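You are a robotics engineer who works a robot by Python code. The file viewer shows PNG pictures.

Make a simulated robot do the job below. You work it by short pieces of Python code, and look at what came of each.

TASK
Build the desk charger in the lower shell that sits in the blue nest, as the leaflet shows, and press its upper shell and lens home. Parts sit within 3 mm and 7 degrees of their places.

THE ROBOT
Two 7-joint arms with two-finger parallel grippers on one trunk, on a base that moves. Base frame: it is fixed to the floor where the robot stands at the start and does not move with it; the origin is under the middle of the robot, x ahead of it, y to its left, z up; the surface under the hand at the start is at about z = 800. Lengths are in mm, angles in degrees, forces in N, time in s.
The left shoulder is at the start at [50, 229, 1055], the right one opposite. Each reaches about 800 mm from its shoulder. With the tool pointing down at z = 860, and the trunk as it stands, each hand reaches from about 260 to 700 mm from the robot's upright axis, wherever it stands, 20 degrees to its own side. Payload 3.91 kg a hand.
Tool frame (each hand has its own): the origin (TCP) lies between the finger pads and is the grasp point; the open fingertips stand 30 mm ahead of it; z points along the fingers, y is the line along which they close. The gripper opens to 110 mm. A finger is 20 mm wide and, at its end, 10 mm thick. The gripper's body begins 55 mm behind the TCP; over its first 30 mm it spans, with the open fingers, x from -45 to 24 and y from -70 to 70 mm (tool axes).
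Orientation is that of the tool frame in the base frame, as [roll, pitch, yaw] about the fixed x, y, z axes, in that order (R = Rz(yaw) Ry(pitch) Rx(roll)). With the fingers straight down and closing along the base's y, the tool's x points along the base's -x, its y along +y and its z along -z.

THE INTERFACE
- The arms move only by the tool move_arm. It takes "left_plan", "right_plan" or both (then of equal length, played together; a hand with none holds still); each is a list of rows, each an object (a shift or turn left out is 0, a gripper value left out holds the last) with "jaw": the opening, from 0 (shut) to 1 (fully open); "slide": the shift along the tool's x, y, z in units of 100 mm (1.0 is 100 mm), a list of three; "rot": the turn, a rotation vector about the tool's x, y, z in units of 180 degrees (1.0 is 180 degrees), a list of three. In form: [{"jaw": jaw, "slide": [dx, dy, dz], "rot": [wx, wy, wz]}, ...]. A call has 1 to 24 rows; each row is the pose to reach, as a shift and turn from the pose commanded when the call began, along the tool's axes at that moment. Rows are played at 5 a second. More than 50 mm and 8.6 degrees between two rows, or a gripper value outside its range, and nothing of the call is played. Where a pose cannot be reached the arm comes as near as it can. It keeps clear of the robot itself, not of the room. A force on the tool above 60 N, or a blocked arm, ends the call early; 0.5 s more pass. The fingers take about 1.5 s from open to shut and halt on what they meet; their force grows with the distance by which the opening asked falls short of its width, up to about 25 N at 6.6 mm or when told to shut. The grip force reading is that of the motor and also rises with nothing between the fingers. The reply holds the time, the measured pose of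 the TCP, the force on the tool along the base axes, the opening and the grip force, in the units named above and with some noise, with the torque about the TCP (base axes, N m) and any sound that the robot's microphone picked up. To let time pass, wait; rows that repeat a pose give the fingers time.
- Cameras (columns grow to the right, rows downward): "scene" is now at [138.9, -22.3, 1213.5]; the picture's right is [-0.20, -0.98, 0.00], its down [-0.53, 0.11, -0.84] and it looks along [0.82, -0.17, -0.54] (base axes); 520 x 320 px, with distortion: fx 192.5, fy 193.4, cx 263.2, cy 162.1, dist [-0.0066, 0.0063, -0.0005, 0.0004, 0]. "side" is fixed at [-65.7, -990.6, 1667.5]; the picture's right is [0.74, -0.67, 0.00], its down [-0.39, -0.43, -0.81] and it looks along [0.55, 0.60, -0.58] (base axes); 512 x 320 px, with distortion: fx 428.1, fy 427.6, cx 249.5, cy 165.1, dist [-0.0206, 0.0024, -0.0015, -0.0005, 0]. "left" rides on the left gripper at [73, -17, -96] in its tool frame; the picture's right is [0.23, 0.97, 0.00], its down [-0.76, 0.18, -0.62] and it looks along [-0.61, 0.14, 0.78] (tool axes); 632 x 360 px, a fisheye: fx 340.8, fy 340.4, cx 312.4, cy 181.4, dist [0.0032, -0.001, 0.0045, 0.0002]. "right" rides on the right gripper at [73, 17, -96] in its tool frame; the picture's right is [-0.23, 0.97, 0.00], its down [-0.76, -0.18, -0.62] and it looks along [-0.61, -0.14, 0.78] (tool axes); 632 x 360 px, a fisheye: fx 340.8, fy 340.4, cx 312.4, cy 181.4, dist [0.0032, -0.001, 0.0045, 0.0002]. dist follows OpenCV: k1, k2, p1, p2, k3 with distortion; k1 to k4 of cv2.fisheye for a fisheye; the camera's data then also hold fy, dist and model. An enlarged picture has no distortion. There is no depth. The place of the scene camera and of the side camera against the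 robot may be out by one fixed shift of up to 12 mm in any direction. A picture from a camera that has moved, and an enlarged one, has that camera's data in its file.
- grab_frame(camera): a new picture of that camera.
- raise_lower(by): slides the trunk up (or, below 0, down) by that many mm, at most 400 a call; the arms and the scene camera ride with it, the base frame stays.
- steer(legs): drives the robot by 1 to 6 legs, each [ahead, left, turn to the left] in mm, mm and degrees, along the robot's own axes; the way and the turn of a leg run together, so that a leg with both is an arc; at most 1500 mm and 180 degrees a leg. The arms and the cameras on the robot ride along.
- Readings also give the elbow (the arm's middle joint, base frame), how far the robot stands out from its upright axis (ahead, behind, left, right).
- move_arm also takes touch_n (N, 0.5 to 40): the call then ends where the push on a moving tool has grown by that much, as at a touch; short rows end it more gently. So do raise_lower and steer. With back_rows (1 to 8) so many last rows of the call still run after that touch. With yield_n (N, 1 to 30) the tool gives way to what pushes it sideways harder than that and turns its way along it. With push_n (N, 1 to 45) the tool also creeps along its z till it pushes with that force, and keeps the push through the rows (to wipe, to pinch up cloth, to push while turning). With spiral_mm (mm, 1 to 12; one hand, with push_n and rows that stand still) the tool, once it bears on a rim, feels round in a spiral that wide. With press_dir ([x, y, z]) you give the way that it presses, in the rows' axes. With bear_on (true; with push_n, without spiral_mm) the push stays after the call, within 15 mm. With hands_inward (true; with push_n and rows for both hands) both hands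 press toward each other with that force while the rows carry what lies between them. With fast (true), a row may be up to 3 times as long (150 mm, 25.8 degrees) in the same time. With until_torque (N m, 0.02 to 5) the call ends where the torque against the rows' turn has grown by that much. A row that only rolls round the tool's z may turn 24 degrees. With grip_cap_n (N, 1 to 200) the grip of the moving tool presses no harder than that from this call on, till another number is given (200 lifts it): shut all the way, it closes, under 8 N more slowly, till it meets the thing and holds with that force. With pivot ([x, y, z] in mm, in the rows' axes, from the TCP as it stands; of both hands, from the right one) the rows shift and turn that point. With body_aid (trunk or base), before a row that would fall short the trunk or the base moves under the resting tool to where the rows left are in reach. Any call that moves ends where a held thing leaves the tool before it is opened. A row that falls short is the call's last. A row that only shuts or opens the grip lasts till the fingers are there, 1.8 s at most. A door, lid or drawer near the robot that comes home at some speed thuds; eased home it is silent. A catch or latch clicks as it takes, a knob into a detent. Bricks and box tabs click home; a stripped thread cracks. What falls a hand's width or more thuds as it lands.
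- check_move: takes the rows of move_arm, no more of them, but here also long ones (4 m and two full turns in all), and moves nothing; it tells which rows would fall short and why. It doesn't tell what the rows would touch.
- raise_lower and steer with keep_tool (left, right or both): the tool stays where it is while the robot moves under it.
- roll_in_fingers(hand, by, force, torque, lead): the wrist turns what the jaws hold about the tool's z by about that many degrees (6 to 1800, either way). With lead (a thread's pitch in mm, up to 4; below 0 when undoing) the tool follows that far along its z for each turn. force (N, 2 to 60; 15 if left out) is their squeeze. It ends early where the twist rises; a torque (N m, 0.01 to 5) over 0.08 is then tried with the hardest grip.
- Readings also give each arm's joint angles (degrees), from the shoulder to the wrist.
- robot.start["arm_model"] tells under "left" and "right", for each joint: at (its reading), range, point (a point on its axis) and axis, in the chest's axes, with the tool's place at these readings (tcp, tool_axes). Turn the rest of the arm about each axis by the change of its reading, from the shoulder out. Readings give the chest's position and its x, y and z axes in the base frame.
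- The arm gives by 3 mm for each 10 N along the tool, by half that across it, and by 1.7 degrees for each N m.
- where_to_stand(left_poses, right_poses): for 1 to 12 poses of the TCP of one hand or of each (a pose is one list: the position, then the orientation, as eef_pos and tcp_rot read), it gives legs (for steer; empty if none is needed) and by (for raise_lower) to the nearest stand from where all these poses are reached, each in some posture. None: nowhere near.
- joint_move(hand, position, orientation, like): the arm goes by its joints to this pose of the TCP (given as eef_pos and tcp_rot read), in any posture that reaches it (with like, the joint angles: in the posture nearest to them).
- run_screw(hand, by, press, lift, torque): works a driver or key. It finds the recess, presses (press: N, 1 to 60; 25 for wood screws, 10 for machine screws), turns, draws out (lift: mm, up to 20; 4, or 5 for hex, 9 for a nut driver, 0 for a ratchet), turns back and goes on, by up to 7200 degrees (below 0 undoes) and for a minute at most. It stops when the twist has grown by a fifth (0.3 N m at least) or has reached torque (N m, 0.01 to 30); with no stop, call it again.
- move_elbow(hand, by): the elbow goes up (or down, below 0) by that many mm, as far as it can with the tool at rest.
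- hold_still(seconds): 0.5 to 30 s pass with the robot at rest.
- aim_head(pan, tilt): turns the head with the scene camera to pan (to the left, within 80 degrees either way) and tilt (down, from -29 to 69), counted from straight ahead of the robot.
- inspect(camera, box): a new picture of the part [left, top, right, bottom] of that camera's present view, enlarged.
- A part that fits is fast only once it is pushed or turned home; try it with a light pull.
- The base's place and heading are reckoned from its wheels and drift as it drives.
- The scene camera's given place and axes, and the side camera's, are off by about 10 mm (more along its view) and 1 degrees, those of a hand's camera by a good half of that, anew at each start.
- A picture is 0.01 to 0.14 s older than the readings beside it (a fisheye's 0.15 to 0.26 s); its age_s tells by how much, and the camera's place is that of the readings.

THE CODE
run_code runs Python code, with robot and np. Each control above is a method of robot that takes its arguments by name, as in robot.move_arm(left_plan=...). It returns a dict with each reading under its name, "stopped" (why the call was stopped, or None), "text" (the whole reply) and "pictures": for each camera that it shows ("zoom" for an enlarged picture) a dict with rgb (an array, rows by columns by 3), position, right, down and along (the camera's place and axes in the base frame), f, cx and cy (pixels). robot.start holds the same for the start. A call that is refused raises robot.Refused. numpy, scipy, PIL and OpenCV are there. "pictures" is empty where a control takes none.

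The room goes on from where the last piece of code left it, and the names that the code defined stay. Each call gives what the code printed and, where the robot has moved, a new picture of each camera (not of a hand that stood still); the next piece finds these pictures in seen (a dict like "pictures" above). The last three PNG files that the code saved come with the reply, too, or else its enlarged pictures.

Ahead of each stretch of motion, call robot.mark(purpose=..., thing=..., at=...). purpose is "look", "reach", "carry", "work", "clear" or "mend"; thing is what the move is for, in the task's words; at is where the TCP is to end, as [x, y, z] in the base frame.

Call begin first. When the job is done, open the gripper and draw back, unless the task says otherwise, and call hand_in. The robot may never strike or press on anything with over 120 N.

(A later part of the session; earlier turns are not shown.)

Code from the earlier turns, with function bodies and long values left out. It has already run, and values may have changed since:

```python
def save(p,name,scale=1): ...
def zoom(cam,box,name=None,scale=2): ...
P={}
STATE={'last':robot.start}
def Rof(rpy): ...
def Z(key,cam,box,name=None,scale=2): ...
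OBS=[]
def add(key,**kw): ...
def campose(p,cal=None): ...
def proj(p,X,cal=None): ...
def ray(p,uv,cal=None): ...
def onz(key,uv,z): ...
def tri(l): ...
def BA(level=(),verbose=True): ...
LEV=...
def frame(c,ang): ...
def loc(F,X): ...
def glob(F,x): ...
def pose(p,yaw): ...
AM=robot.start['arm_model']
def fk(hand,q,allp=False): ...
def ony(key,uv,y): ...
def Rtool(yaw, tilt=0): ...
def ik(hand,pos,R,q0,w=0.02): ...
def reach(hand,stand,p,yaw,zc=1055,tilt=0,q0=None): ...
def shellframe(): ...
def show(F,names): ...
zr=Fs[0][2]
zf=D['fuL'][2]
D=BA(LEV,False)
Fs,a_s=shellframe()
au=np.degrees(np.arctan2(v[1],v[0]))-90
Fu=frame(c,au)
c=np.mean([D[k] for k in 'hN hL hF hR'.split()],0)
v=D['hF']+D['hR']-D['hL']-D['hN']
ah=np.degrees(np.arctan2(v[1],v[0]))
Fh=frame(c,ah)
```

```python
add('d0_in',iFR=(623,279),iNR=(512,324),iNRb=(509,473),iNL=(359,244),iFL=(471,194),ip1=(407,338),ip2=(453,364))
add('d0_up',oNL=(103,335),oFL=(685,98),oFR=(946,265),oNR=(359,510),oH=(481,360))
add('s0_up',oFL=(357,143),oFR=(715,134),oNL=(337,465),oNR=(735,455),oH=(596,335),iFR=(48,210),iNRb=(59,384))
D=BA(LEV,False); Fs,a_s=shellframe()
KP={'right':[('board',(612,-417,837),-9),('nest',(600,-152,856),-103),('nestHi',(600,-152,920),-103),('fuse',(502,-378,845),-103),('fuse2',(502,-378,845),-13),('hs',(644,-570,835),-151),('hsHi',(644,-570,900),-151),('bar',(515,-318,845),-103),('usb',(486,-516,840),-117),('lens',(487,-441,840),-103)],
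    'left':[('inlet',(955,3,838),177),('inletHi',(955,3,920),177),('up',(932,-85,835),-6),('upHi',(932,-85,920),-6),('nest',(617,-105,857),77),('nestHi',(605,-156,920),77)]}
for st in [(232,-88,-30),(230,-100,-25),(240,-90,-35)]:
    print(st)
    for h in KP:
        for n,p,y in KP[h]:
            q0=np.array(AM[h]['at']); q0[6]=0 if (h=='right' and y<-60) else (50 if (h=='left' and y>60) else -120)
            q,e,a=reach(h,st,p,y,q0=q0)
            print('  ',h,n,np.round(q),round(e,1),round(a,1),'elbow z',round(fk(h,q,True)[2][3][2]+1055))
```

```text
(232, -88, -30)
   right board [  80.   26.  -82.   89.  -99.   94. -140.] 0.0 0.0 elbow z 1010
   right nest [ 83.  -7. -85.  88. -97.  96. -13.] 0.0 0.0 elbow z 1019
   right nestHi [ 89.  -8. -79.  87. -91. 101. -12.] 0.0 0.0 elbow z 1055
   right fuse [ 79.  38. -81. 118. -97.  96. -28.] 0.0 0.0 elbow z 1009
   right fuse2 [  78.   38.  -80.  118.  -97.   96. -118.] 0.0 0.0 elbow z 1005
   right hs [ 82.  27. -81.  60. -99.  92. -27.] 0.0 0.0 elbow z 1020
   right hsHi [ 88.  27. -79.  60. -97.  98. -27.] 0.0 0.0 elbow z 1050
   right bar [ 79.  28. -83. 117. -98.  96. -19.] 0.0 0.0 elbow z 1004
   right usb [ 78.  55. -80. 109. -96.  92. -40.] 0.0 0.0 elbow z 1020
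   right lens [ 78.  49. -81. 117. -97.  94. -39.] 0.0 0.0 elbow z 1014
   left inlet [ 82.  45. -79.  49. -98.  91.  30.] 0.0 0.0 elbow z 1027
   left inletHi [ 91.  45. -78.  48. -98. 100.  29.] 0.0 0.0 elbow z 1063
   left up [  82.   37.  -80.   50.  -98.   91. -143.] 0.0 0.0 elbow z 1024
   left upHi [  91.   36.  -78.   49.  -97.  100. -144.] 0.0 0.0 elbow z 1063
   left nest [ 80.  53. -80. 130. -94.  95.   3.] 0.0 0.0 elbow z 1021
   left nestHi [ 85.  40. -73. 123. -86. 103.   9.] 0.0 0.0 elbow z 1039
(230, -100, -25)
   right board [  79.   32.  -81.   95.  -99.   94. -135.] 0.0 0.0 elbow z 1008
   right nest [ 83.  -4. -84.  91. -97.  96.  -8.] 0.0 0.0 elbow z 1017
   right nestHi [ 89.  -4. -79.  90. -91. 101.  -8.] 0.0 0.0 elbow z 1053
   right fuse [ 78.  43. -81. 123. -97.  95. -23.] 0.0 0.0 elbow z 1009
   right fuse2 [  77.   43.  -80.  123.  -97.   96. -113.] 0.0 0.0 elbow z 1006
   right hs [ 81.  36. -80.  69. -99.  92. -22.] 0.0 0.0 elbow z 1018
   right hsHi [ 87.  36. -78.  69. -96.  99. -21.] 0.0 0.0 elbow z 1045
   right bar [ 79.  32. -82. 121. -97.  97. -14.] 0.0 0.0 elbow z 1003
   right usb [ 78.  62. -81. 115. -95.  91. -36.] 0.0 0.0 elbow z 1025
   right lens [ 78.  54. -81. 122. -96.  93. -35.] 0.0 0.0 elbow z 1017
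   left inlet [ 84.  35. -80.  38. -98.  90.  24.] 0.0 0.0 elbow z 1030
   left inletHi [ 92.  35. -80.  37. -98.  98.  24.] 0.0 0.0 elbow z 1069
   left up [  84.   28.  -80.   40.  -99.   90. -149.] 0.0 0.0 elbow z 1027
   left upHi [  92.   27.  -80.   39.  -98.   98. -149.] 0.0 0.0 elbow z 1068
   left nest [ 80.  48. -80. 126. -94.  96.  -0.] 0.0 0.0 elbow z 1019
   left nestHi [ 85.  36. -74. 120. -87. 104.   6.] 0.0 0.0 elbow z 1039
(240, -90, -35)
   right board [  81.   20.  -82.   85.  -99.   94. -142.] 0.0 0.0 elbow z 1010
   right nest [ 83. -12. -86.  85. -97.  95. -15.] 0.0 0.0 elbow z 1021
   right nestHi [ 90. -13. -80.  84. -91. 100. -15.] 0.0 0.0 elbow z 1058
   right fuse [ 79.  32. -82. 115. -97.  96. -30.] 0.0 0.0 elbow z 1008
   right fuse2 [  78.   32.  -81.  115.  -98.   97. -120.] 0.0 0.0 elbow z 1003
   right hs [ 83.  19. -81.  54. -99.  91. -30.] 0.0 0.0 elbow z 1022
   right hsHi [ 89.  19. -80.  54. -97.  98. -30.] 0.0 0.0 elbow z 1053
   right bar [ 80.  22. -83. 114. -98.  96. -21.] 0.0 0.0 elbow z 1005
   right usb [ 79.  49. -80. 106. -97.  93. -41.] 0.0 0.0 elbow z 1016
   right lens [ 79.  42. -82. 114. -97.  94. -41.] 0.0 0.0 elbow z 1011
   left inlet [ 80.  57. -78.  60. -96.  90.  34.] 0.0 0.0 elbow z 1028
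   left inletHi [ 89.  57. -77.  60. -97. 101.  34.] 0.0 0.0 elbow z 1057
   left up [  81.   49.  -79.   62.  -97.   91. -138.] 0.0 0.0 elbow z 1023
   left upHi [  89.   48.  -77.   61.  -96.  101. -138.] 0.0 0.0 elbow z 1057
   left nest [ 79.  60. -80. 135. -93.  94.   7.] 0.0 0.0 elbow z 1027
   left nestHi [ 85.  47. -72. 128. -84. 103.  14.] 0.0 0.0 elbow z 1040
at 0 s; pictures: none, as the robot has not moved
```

```python
LOG=[robot.start]
def upd(r,quiet=False):
    STATE['last']=r; LOG.append(r)
    if not quiet: print(r['text'])
    return r
for k in P: P[k]['st']=0
robot.mark(purpose='reach',thing='circuit board',at=[577,-511,1044])
r=upd(robot.steer(legs=[[250,-25,-30]]))
r=upd(robot.aim_head(pan=15,tilt=48))
for c in r['pictures']: print(c,{k:v for k,v in r['pictures'][c].items() if k in('position','along','right')})
```

```text
time_s: 2.1
left_eef_pos: [807.1, -113.2, 1037.8]
left_tcp_rot: [-180.0, 0.0, 150.4]
left_force: [0.7, -0.1, -0.1]
left_ft_torque: [-0.02, 0.03, 0.01]
left_finger_gap: 110.3
left_grip_force: 0.0
left_joint angles: [99.1, 41.6, -71.6, 79.2, -87.5, 115.2, -140.7]
left_elbow: [690.6, 134.8, 1100.5]
right_eef_pos: [577.9, -508.6, 1043.7]
right_tcp_rot: [179.9, -0.1, 150.2]
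right_force: [-0.8, 0.6, 0.3]
right_ft_torque: [0.0, 0.0, -0.01]
right_finger_gap: 110.0
right_grip_force: 0.0
right_joint angles: [99.4, 33.1, -70.9, 79.2, -86.3, 115.2, -131.7]
right_elbow: [314.0, -576.6, 1105.5]
trunk travel left (down, up): [-275.0, 228.0]
robot x, y, heading: [230.2, -89.1, -29.7]
stands out: [561.0, 295.0, 490.0, 454.0]
chest position: [230.3, -85.7, 1054.6]
chest axes: [[0.8683, -0.4961, -0.0002], [0.4961, 0.8683, 0.0001], [0.0001, -0.0002, 1.0]]
head pan, tilt: [-11.5, 33.0]
time_s: 3.4
left_eef_pos: [807.5, -113.5, 1037.8]
left_tcp_rot: [-180.0, 0.0, 150.4]
left_force: [1.3, -0.4, 0.1]
left_ft_torque: [0.02, 0.01, 0.01]
left_finger_gap: 110.3
left_grip_force: 0.1
left_joint angles: [99.1, 41.6, -71.6, 79.2, -87.5, 115.2, -140.7]
left_elbow: [690.6, 134.8, 1100.5]
right_eef_pos: [578.2, -508.8, 1043.9]
right_tcp_rot: [179.9, -0.1, 150.2]
right_force: [0.4, 0.2, -0.1]
right_ft_torque: [0.0, 0.0, -0.01]
right_finger_gap: 110.0
right_grip_force: 0.0
right_joint angles: [99.4, 33.1, -70.9, 79.2, -86.3, 115.2, -131.7]
right_elbow: [313.4, -577.6, 1108.6]
trunk travel left (down, up): [-275.0, 228.0]
robot x, y, heading: [230.0, -86.6, -30.0]
stands out: [561.0, 295.0, 490.0, 454.0]
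chest position: [230.7, -85.8, 1054.6]
chest axes: [[0.8681, -0.4965, 0.0], [0.4965, 0.8681, 0.0], [0.0, 0.0, 1.0]]
head pan, tilt: [14.9, 48.0]
at 3 s; pictures: scene, right, left, side
```

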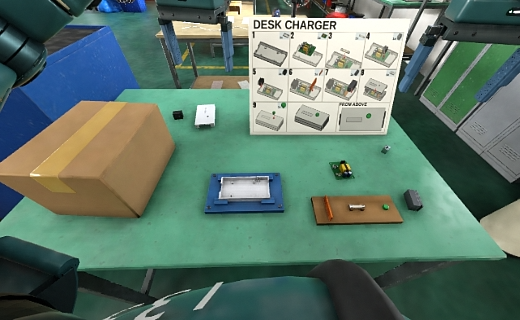

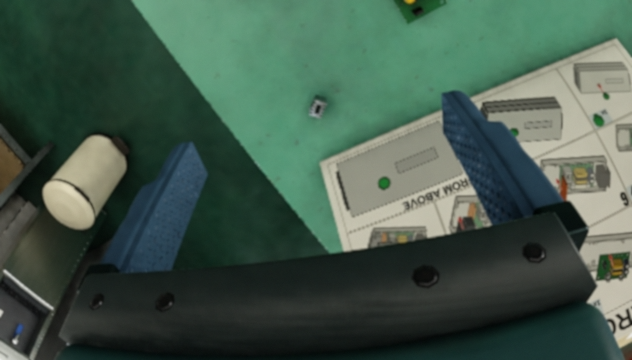

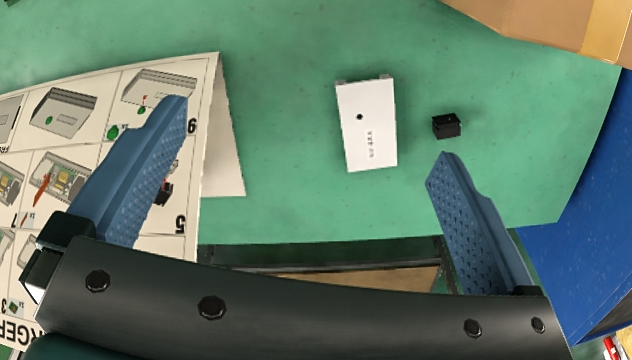

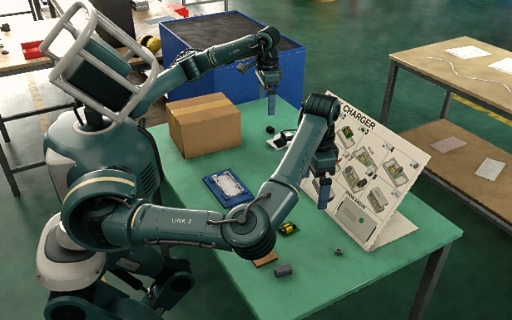

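```python
_Z=Z
def Z(key,cam,box,name=None,scale=2):
    p=_Z(key,cam,box,name,scale); p['st']=len(LOG)-1; return p
Z('lf1','scene',[250,28,330,72],'a.png')
Z('lf2','scene',[322,28,402,72],'b.png')
Z('lf3','scene',[315,64,397,108],'c.png')
for c in seen: print(c,{k:v for k,v in seen[c].items() if k in('position','along','right')})
for c in ['left','right']:
    s=STATE['last']; R=Rof(s[c+'_tcp_rot']); print(c,R.T@(seen[c]['position']-np.array(s[c+'_eef_pos'])), R.T@seen[c]['along'],R.T@seen[c]['right'])
    s=robot.start; R=Rof(s[c+'_tcp_rot']); p=s['pictures'][c]; print(c,R.T@(p['position']-np.array(s[c+'_eef_pos'])), R.T@p['along'],R.T@p['right'])
```

```text
scene {'position': array([ 349.7, -126.5, 1186. ]), 'right': array([-0.26, -0.97,  0.  ]), 'along': array([ 0.65, -0.17, -0.74])}
right {'position': array([ 523.3, -457.8, 1139.4]), 'right': array([0.68, 0.73, 0.  ]), 'along': array([ 0.46, -0.42, -0.78])}
left {'position': array([ 734.4,  -91.7, 1133.6]), 'right': array([ 0.29,  0.96, -0.  ]), 'along': array([ 0.6 , -0.18, -0.78])}
side {'position': array([ -65.8, -990.6, 1667.5]), 'right': array([ 0.74, -0.67,  0.  ]), 'along': array([ 0.55,  0.6 , -0.58])}
left [ 74.33 -17.15 -95.8 ] [-0.61  0.14  0.78] [0.22 0.97 0.  ]
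left [ 73.37 -16.4  -96.27] [-0.61  0.14  0.78] [0.23 0.97 0.  ]
right [ 73.15  17.14 -95.34] [-0.61 -0.14  0.78] [-0.23  0.97 -0.  ]
right [ 71.67  17.93 -94.8 ] [-0.61 -0.14  0.78] [-0.23  0.97  0.  ]
at 3 s; pictures: a.png, b.png, c.png
```

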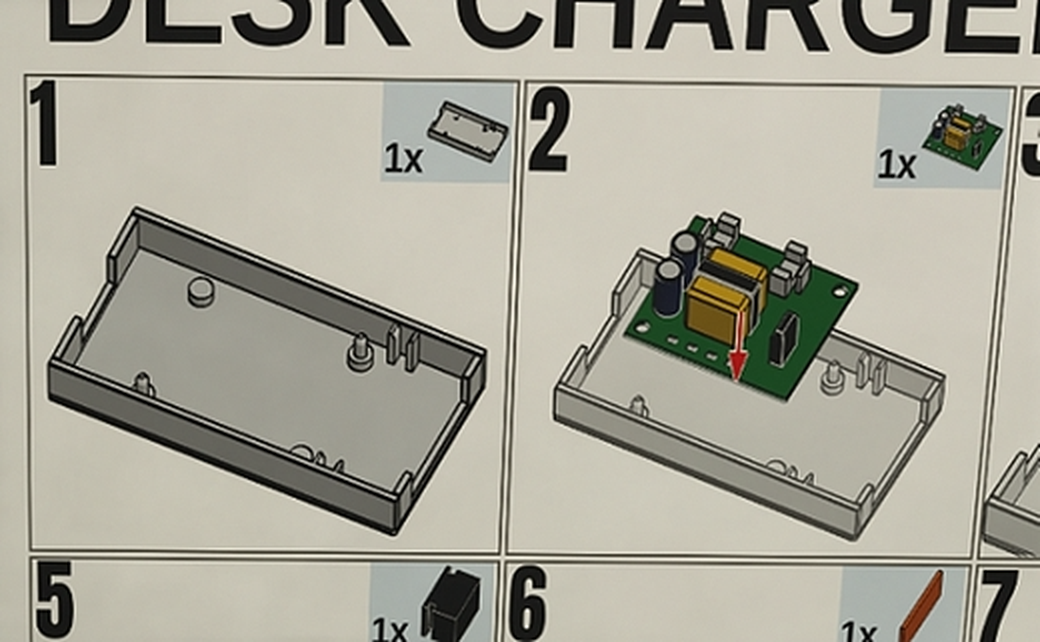

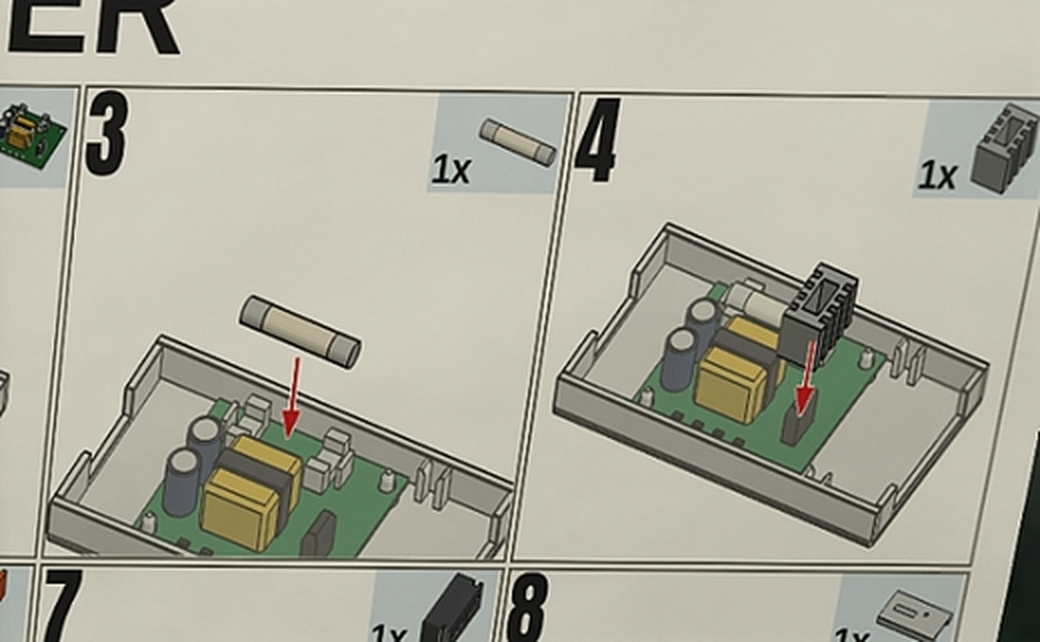

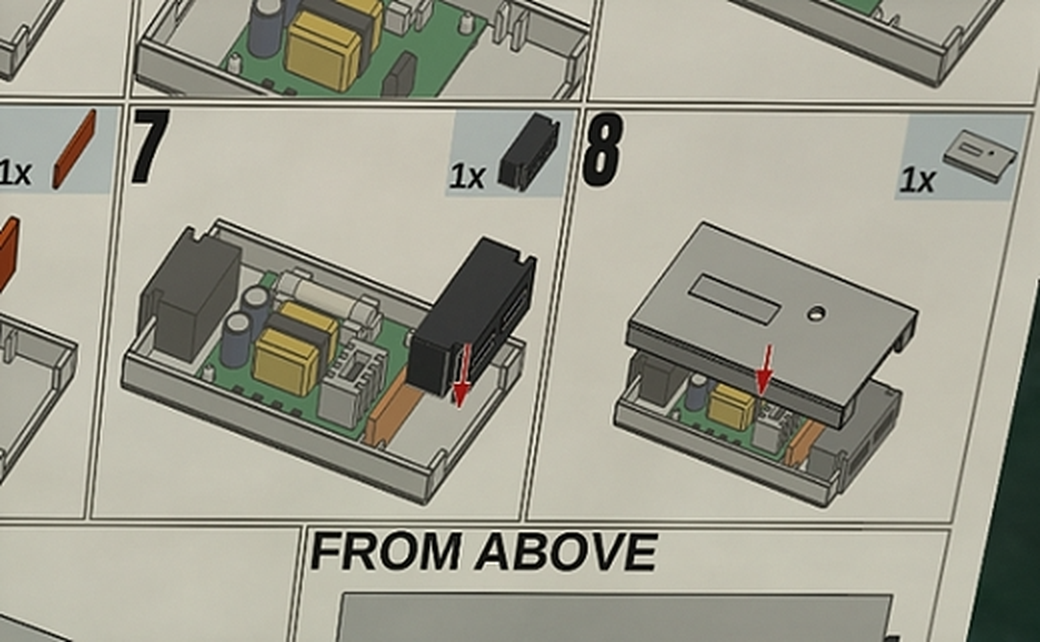

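```python
Z('s1_nest','scene',[200,166,290,218],'a.png')
Z('s1_tray','scene',[305,180,430,230],'b.png')
Z('s1_board','scene',[320,138,400,186],'c.png')
```

```text
at 3 s; pictures: a.png, b.png, c.png
```

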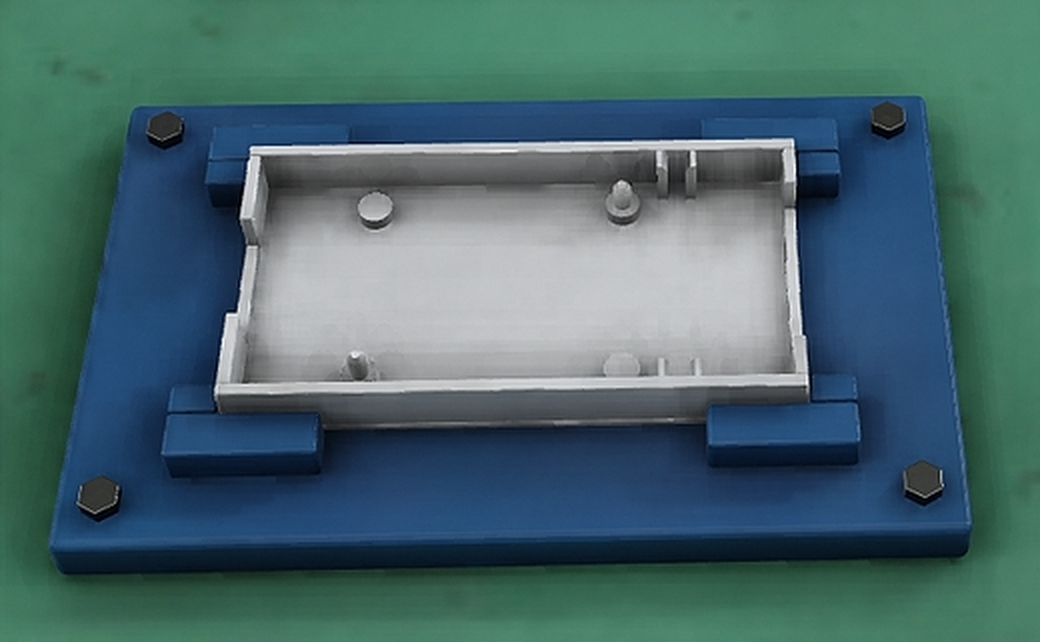

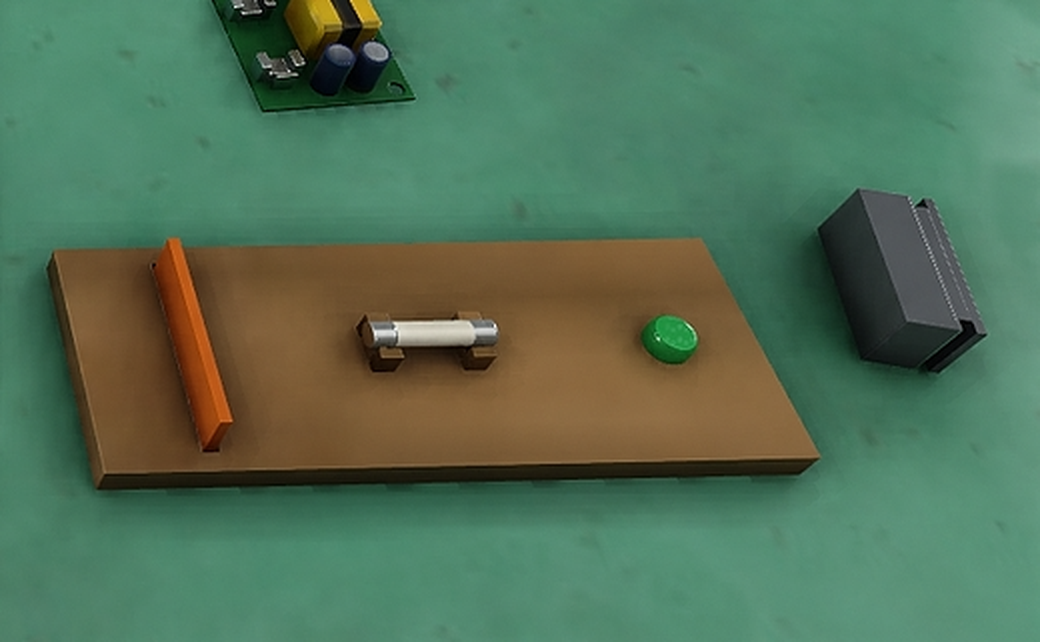

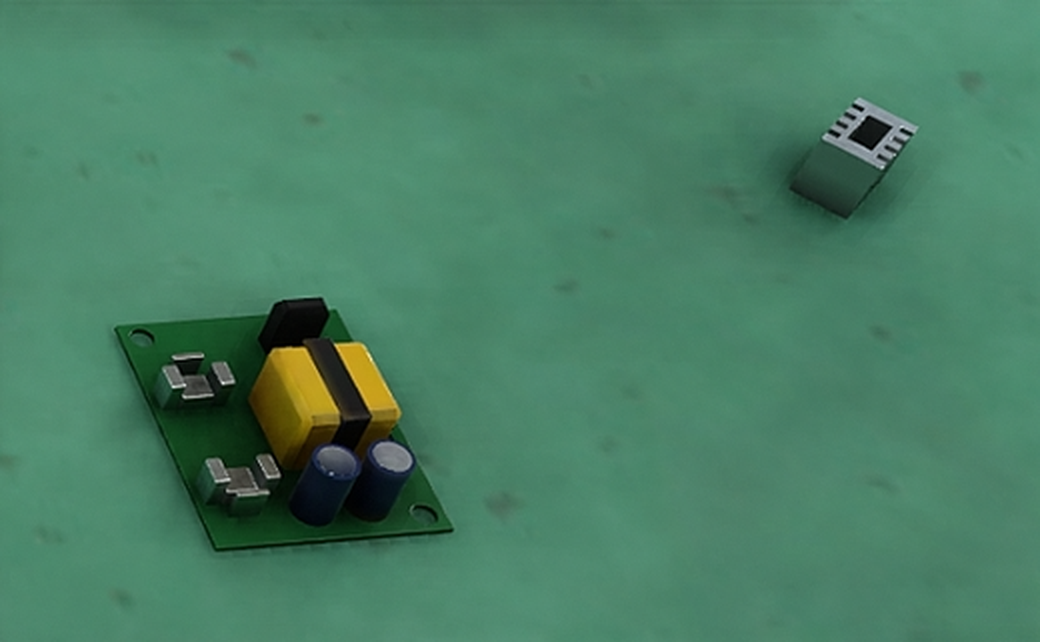

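```python
Z('l1_top','left',[325,60,475,185],'a.png')
Z('r1_hs','right',[295,0,455,130],'b.png')
Z('s1_top','scene',[165,98,225,133],'c.png')
```

```text
at 3 s; pictures: a.png, b.png, c.png
```

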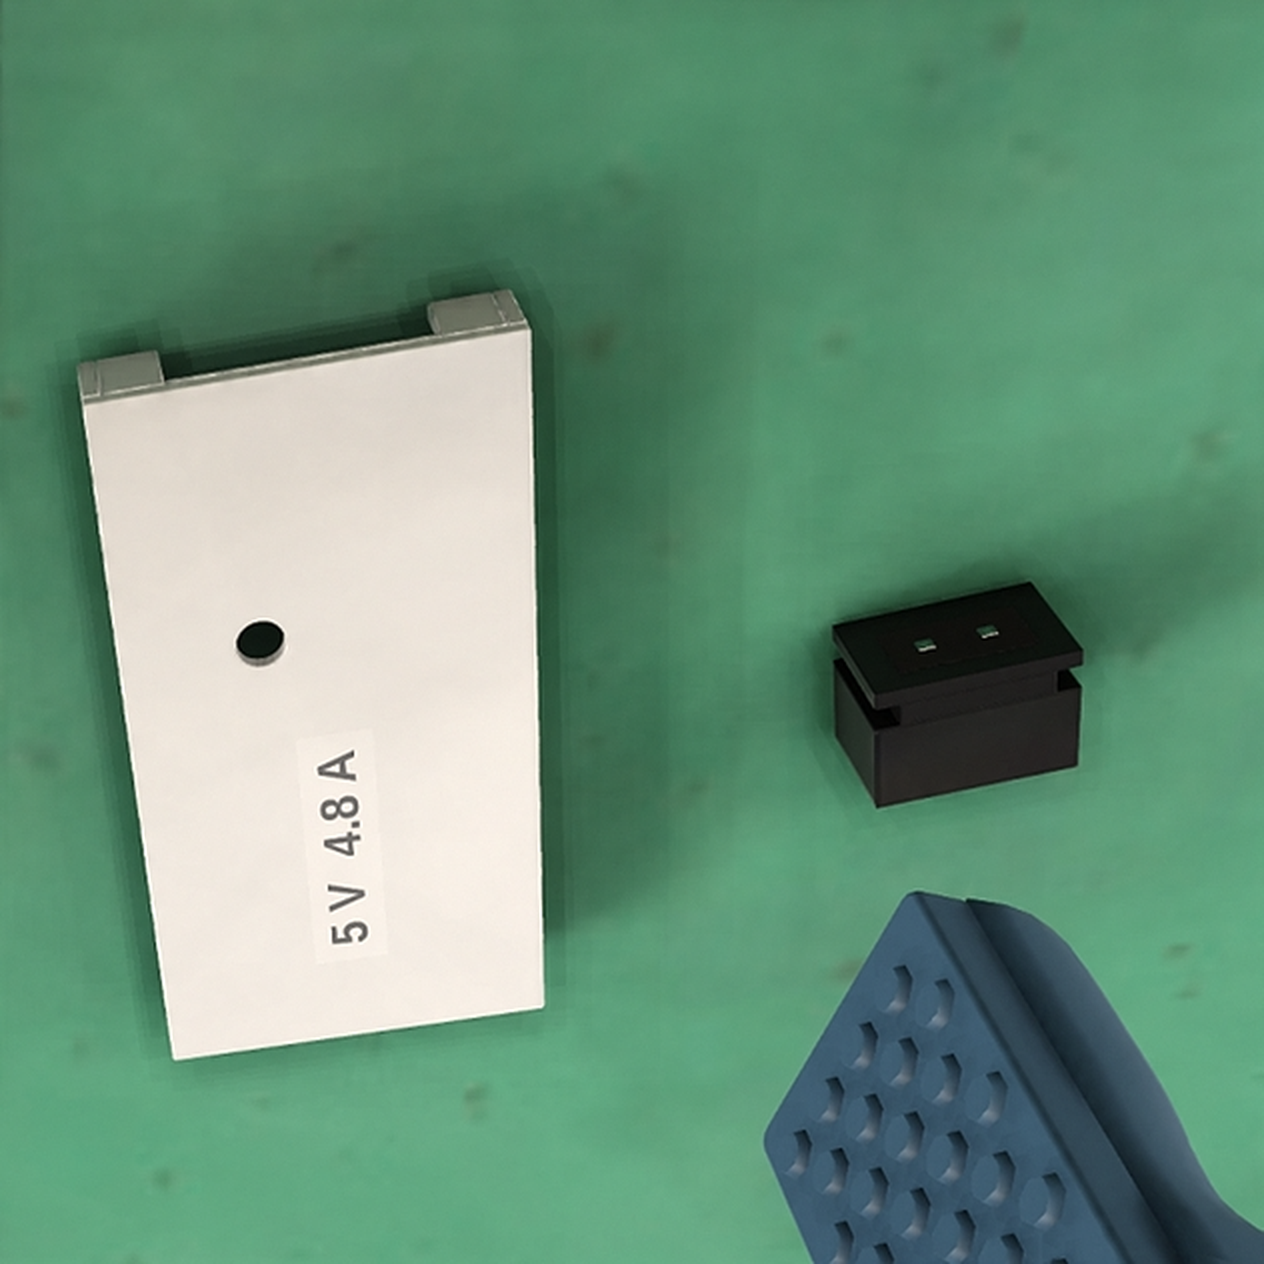

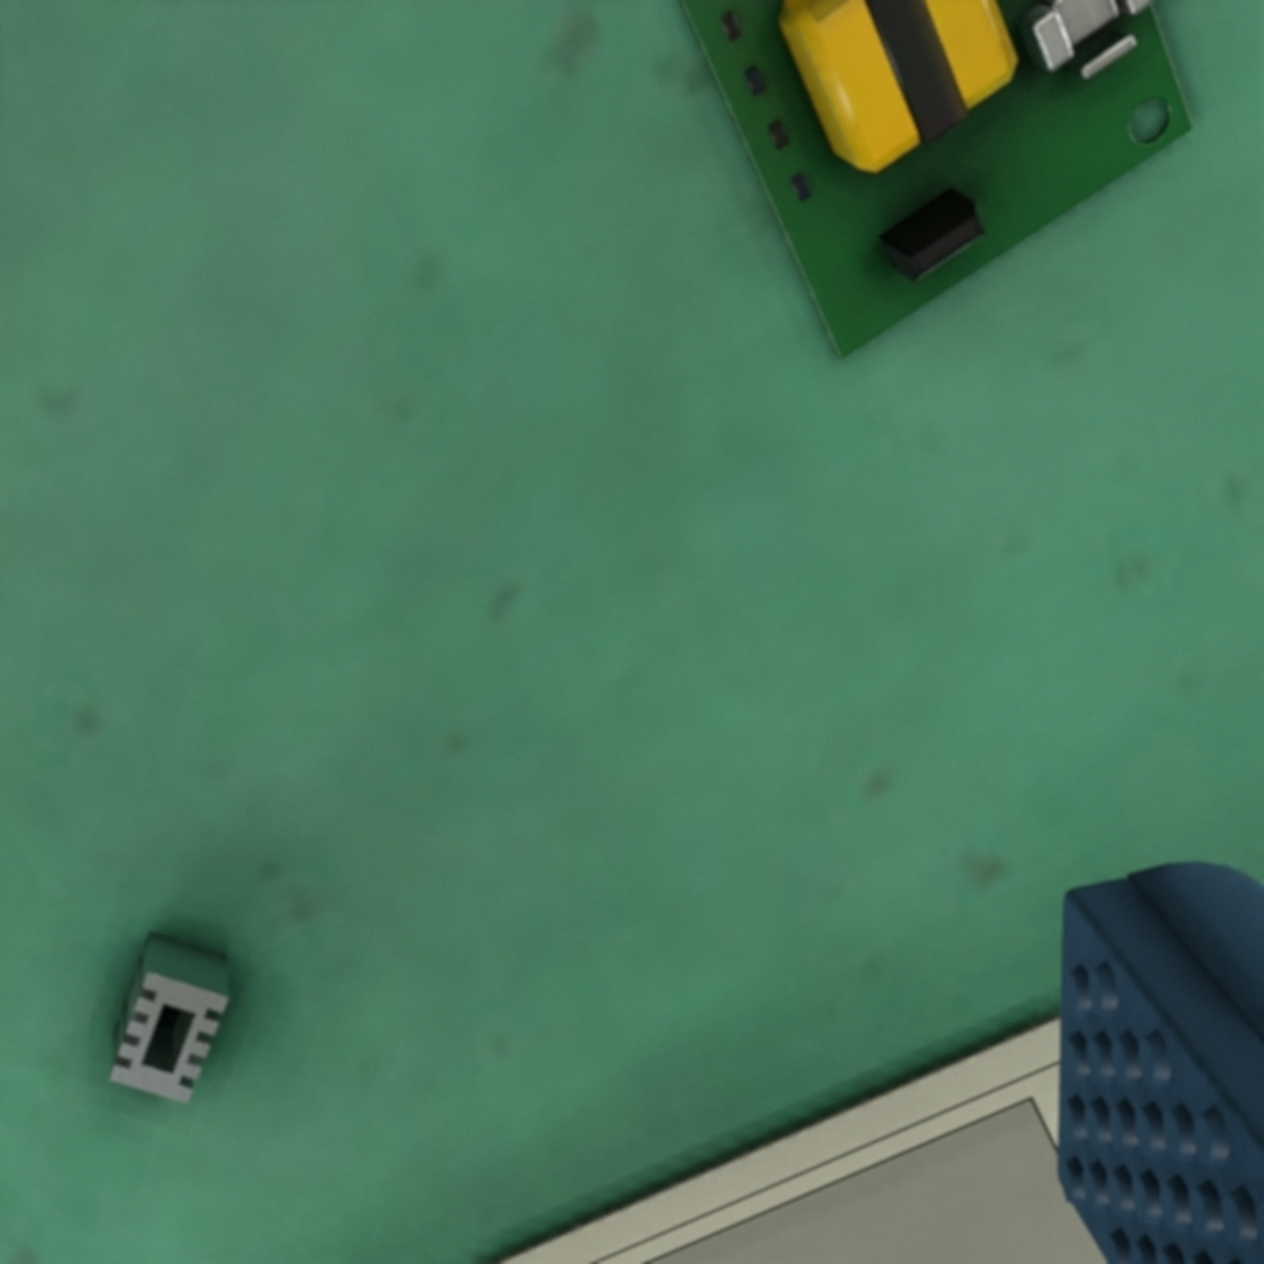

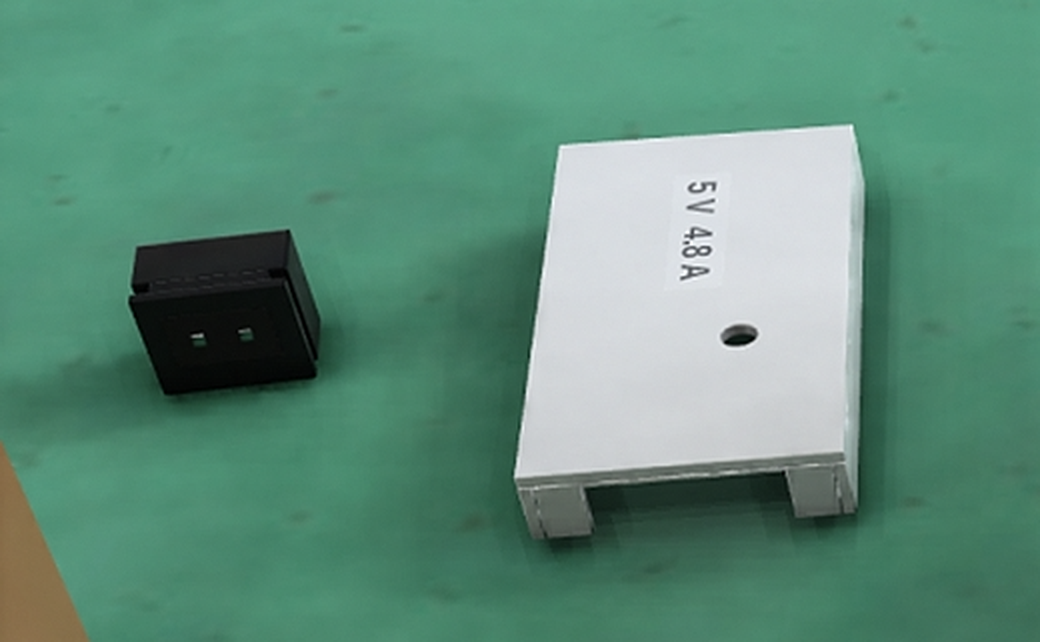

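```python
add('s1_nest',bFL=(165,125),bFR=(888,116),bNL=(98,493),bNR=(924,479),sFL=(251,147),sFR=(794,139),sNL=(216,394),sNR=(808,385),pFL=(375,205),pFR=(623,183),pNL=(356,355),pNR=(622,365))
add('s1_tray',tFL=(54,250),tFR=(702,238),tNL=(103,474),tNR=(821,457),wF=(174,239),wN=(225,423),lens=(673,334),uFL=(860,189),uNL=(906,320),uFR=(931,199),uNR=(987,335),kNL=(391,353),kNR=(485,352),cNL=(262,110),cNR=(415,97))
add('s1_board',cFL=(114,327),cNL=(216,547),cNR=(454,529),cFR=(338,309),choF=(142,338),choN=(424,514),cap1=(336,461),cap2=(392,457),hF=(860,97),hR=(919,127),hN=(884,171),hL=(821,138),bdNL=(343,420),bdNR=(371,418),bdFL=(304,340),bdFR=(329,338),jFL=(173,376),jNL=(216,471),jNR=(268,467))
add('l1_top',oNR=(83,405),oNL=(531,329),oFL=(544,1007),oFR=(174,1060),oH=(261,643),iNR=(874,696),iNL=(1083,651),iFL=(1078,766),iFR=(877,807),iNRb=(832,626),ip1=(988,633),ip2=(925,647))
add('r1_hs',cFR=(841,356),cFL=(1192,127),choF=(1149,121),hN=(147,972),hL=(229,998),hF=(188,1103),hR=(110,1078),bdFR=(922,142),bdFL=(968,115))
add('s1_top',oFL=(560,145),oFR=(853,125),oNL=(514,478),oNR=(845,452),oH=(739,335),iFL=(136,247),iFR=(290,230),iNL=(129,297),iNR=(288,279),iNRb=(316,377),ip1=(198,339),ip2=(246,334))
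Z('l1_f1','left',[140,85,220,165],'a.png')
Z('l1_f2','left',[410,140,490,220],'b.png')
Z('d1_nest','side',[195,165,270,212],'c.png')
np.set_printoptions(precision=4)
for c in seen: print(c,seen[c]['position'],seen[c]['along'],seen[c]['right'])
for c in seen: p=robot.start['pictures'][c]; print(c,p['position'],p['along'],p['right'])
np.set_printoptions(precision=2)
```

```text
scene [ 349.7 -126.5 1186. ] [ 0.6469 -0.172  -0.7429] [-0.2569 -0.9664  0.    ]
right [ 523.3 -457.8 1139.4] [ 0.4563 -0.4222 -0.7833] [0.6806 0.7326 0.0017]
left [ 734.4  -91.7 1133.6] [ 0.598  -0.1791 -0.7812] [ 0.2859  0.9583 -0.0009]
side [ -65.8 -990.6 1667.5] [ 0.5472  0.5992 -0.5844] [ 0.7384 -0.6743  0.    ]
scene [ 138.9  -22.3 1213.5] [ 0.8221 -0.1673 -0.5442] [-0.1994 -0.9799  0.    ]
right [ 439.  -175.9 1139.3] [ 0.6059 -0.1414 -0.7828] [ 0.2264  0.9741 -0.0007]
left [ 439.3  247.8 1134.3] [ 0.6074  0.1411 -0.7817] [-0.2267  0.974  -0.0002]
side [ -65.7 -990.6 1667.5] [ 0.5472  0.5992 -0.5844] [ 0.7384 -0.6743  0.    ]
at 3 s; pictures: a.png, b.png, c.png
```

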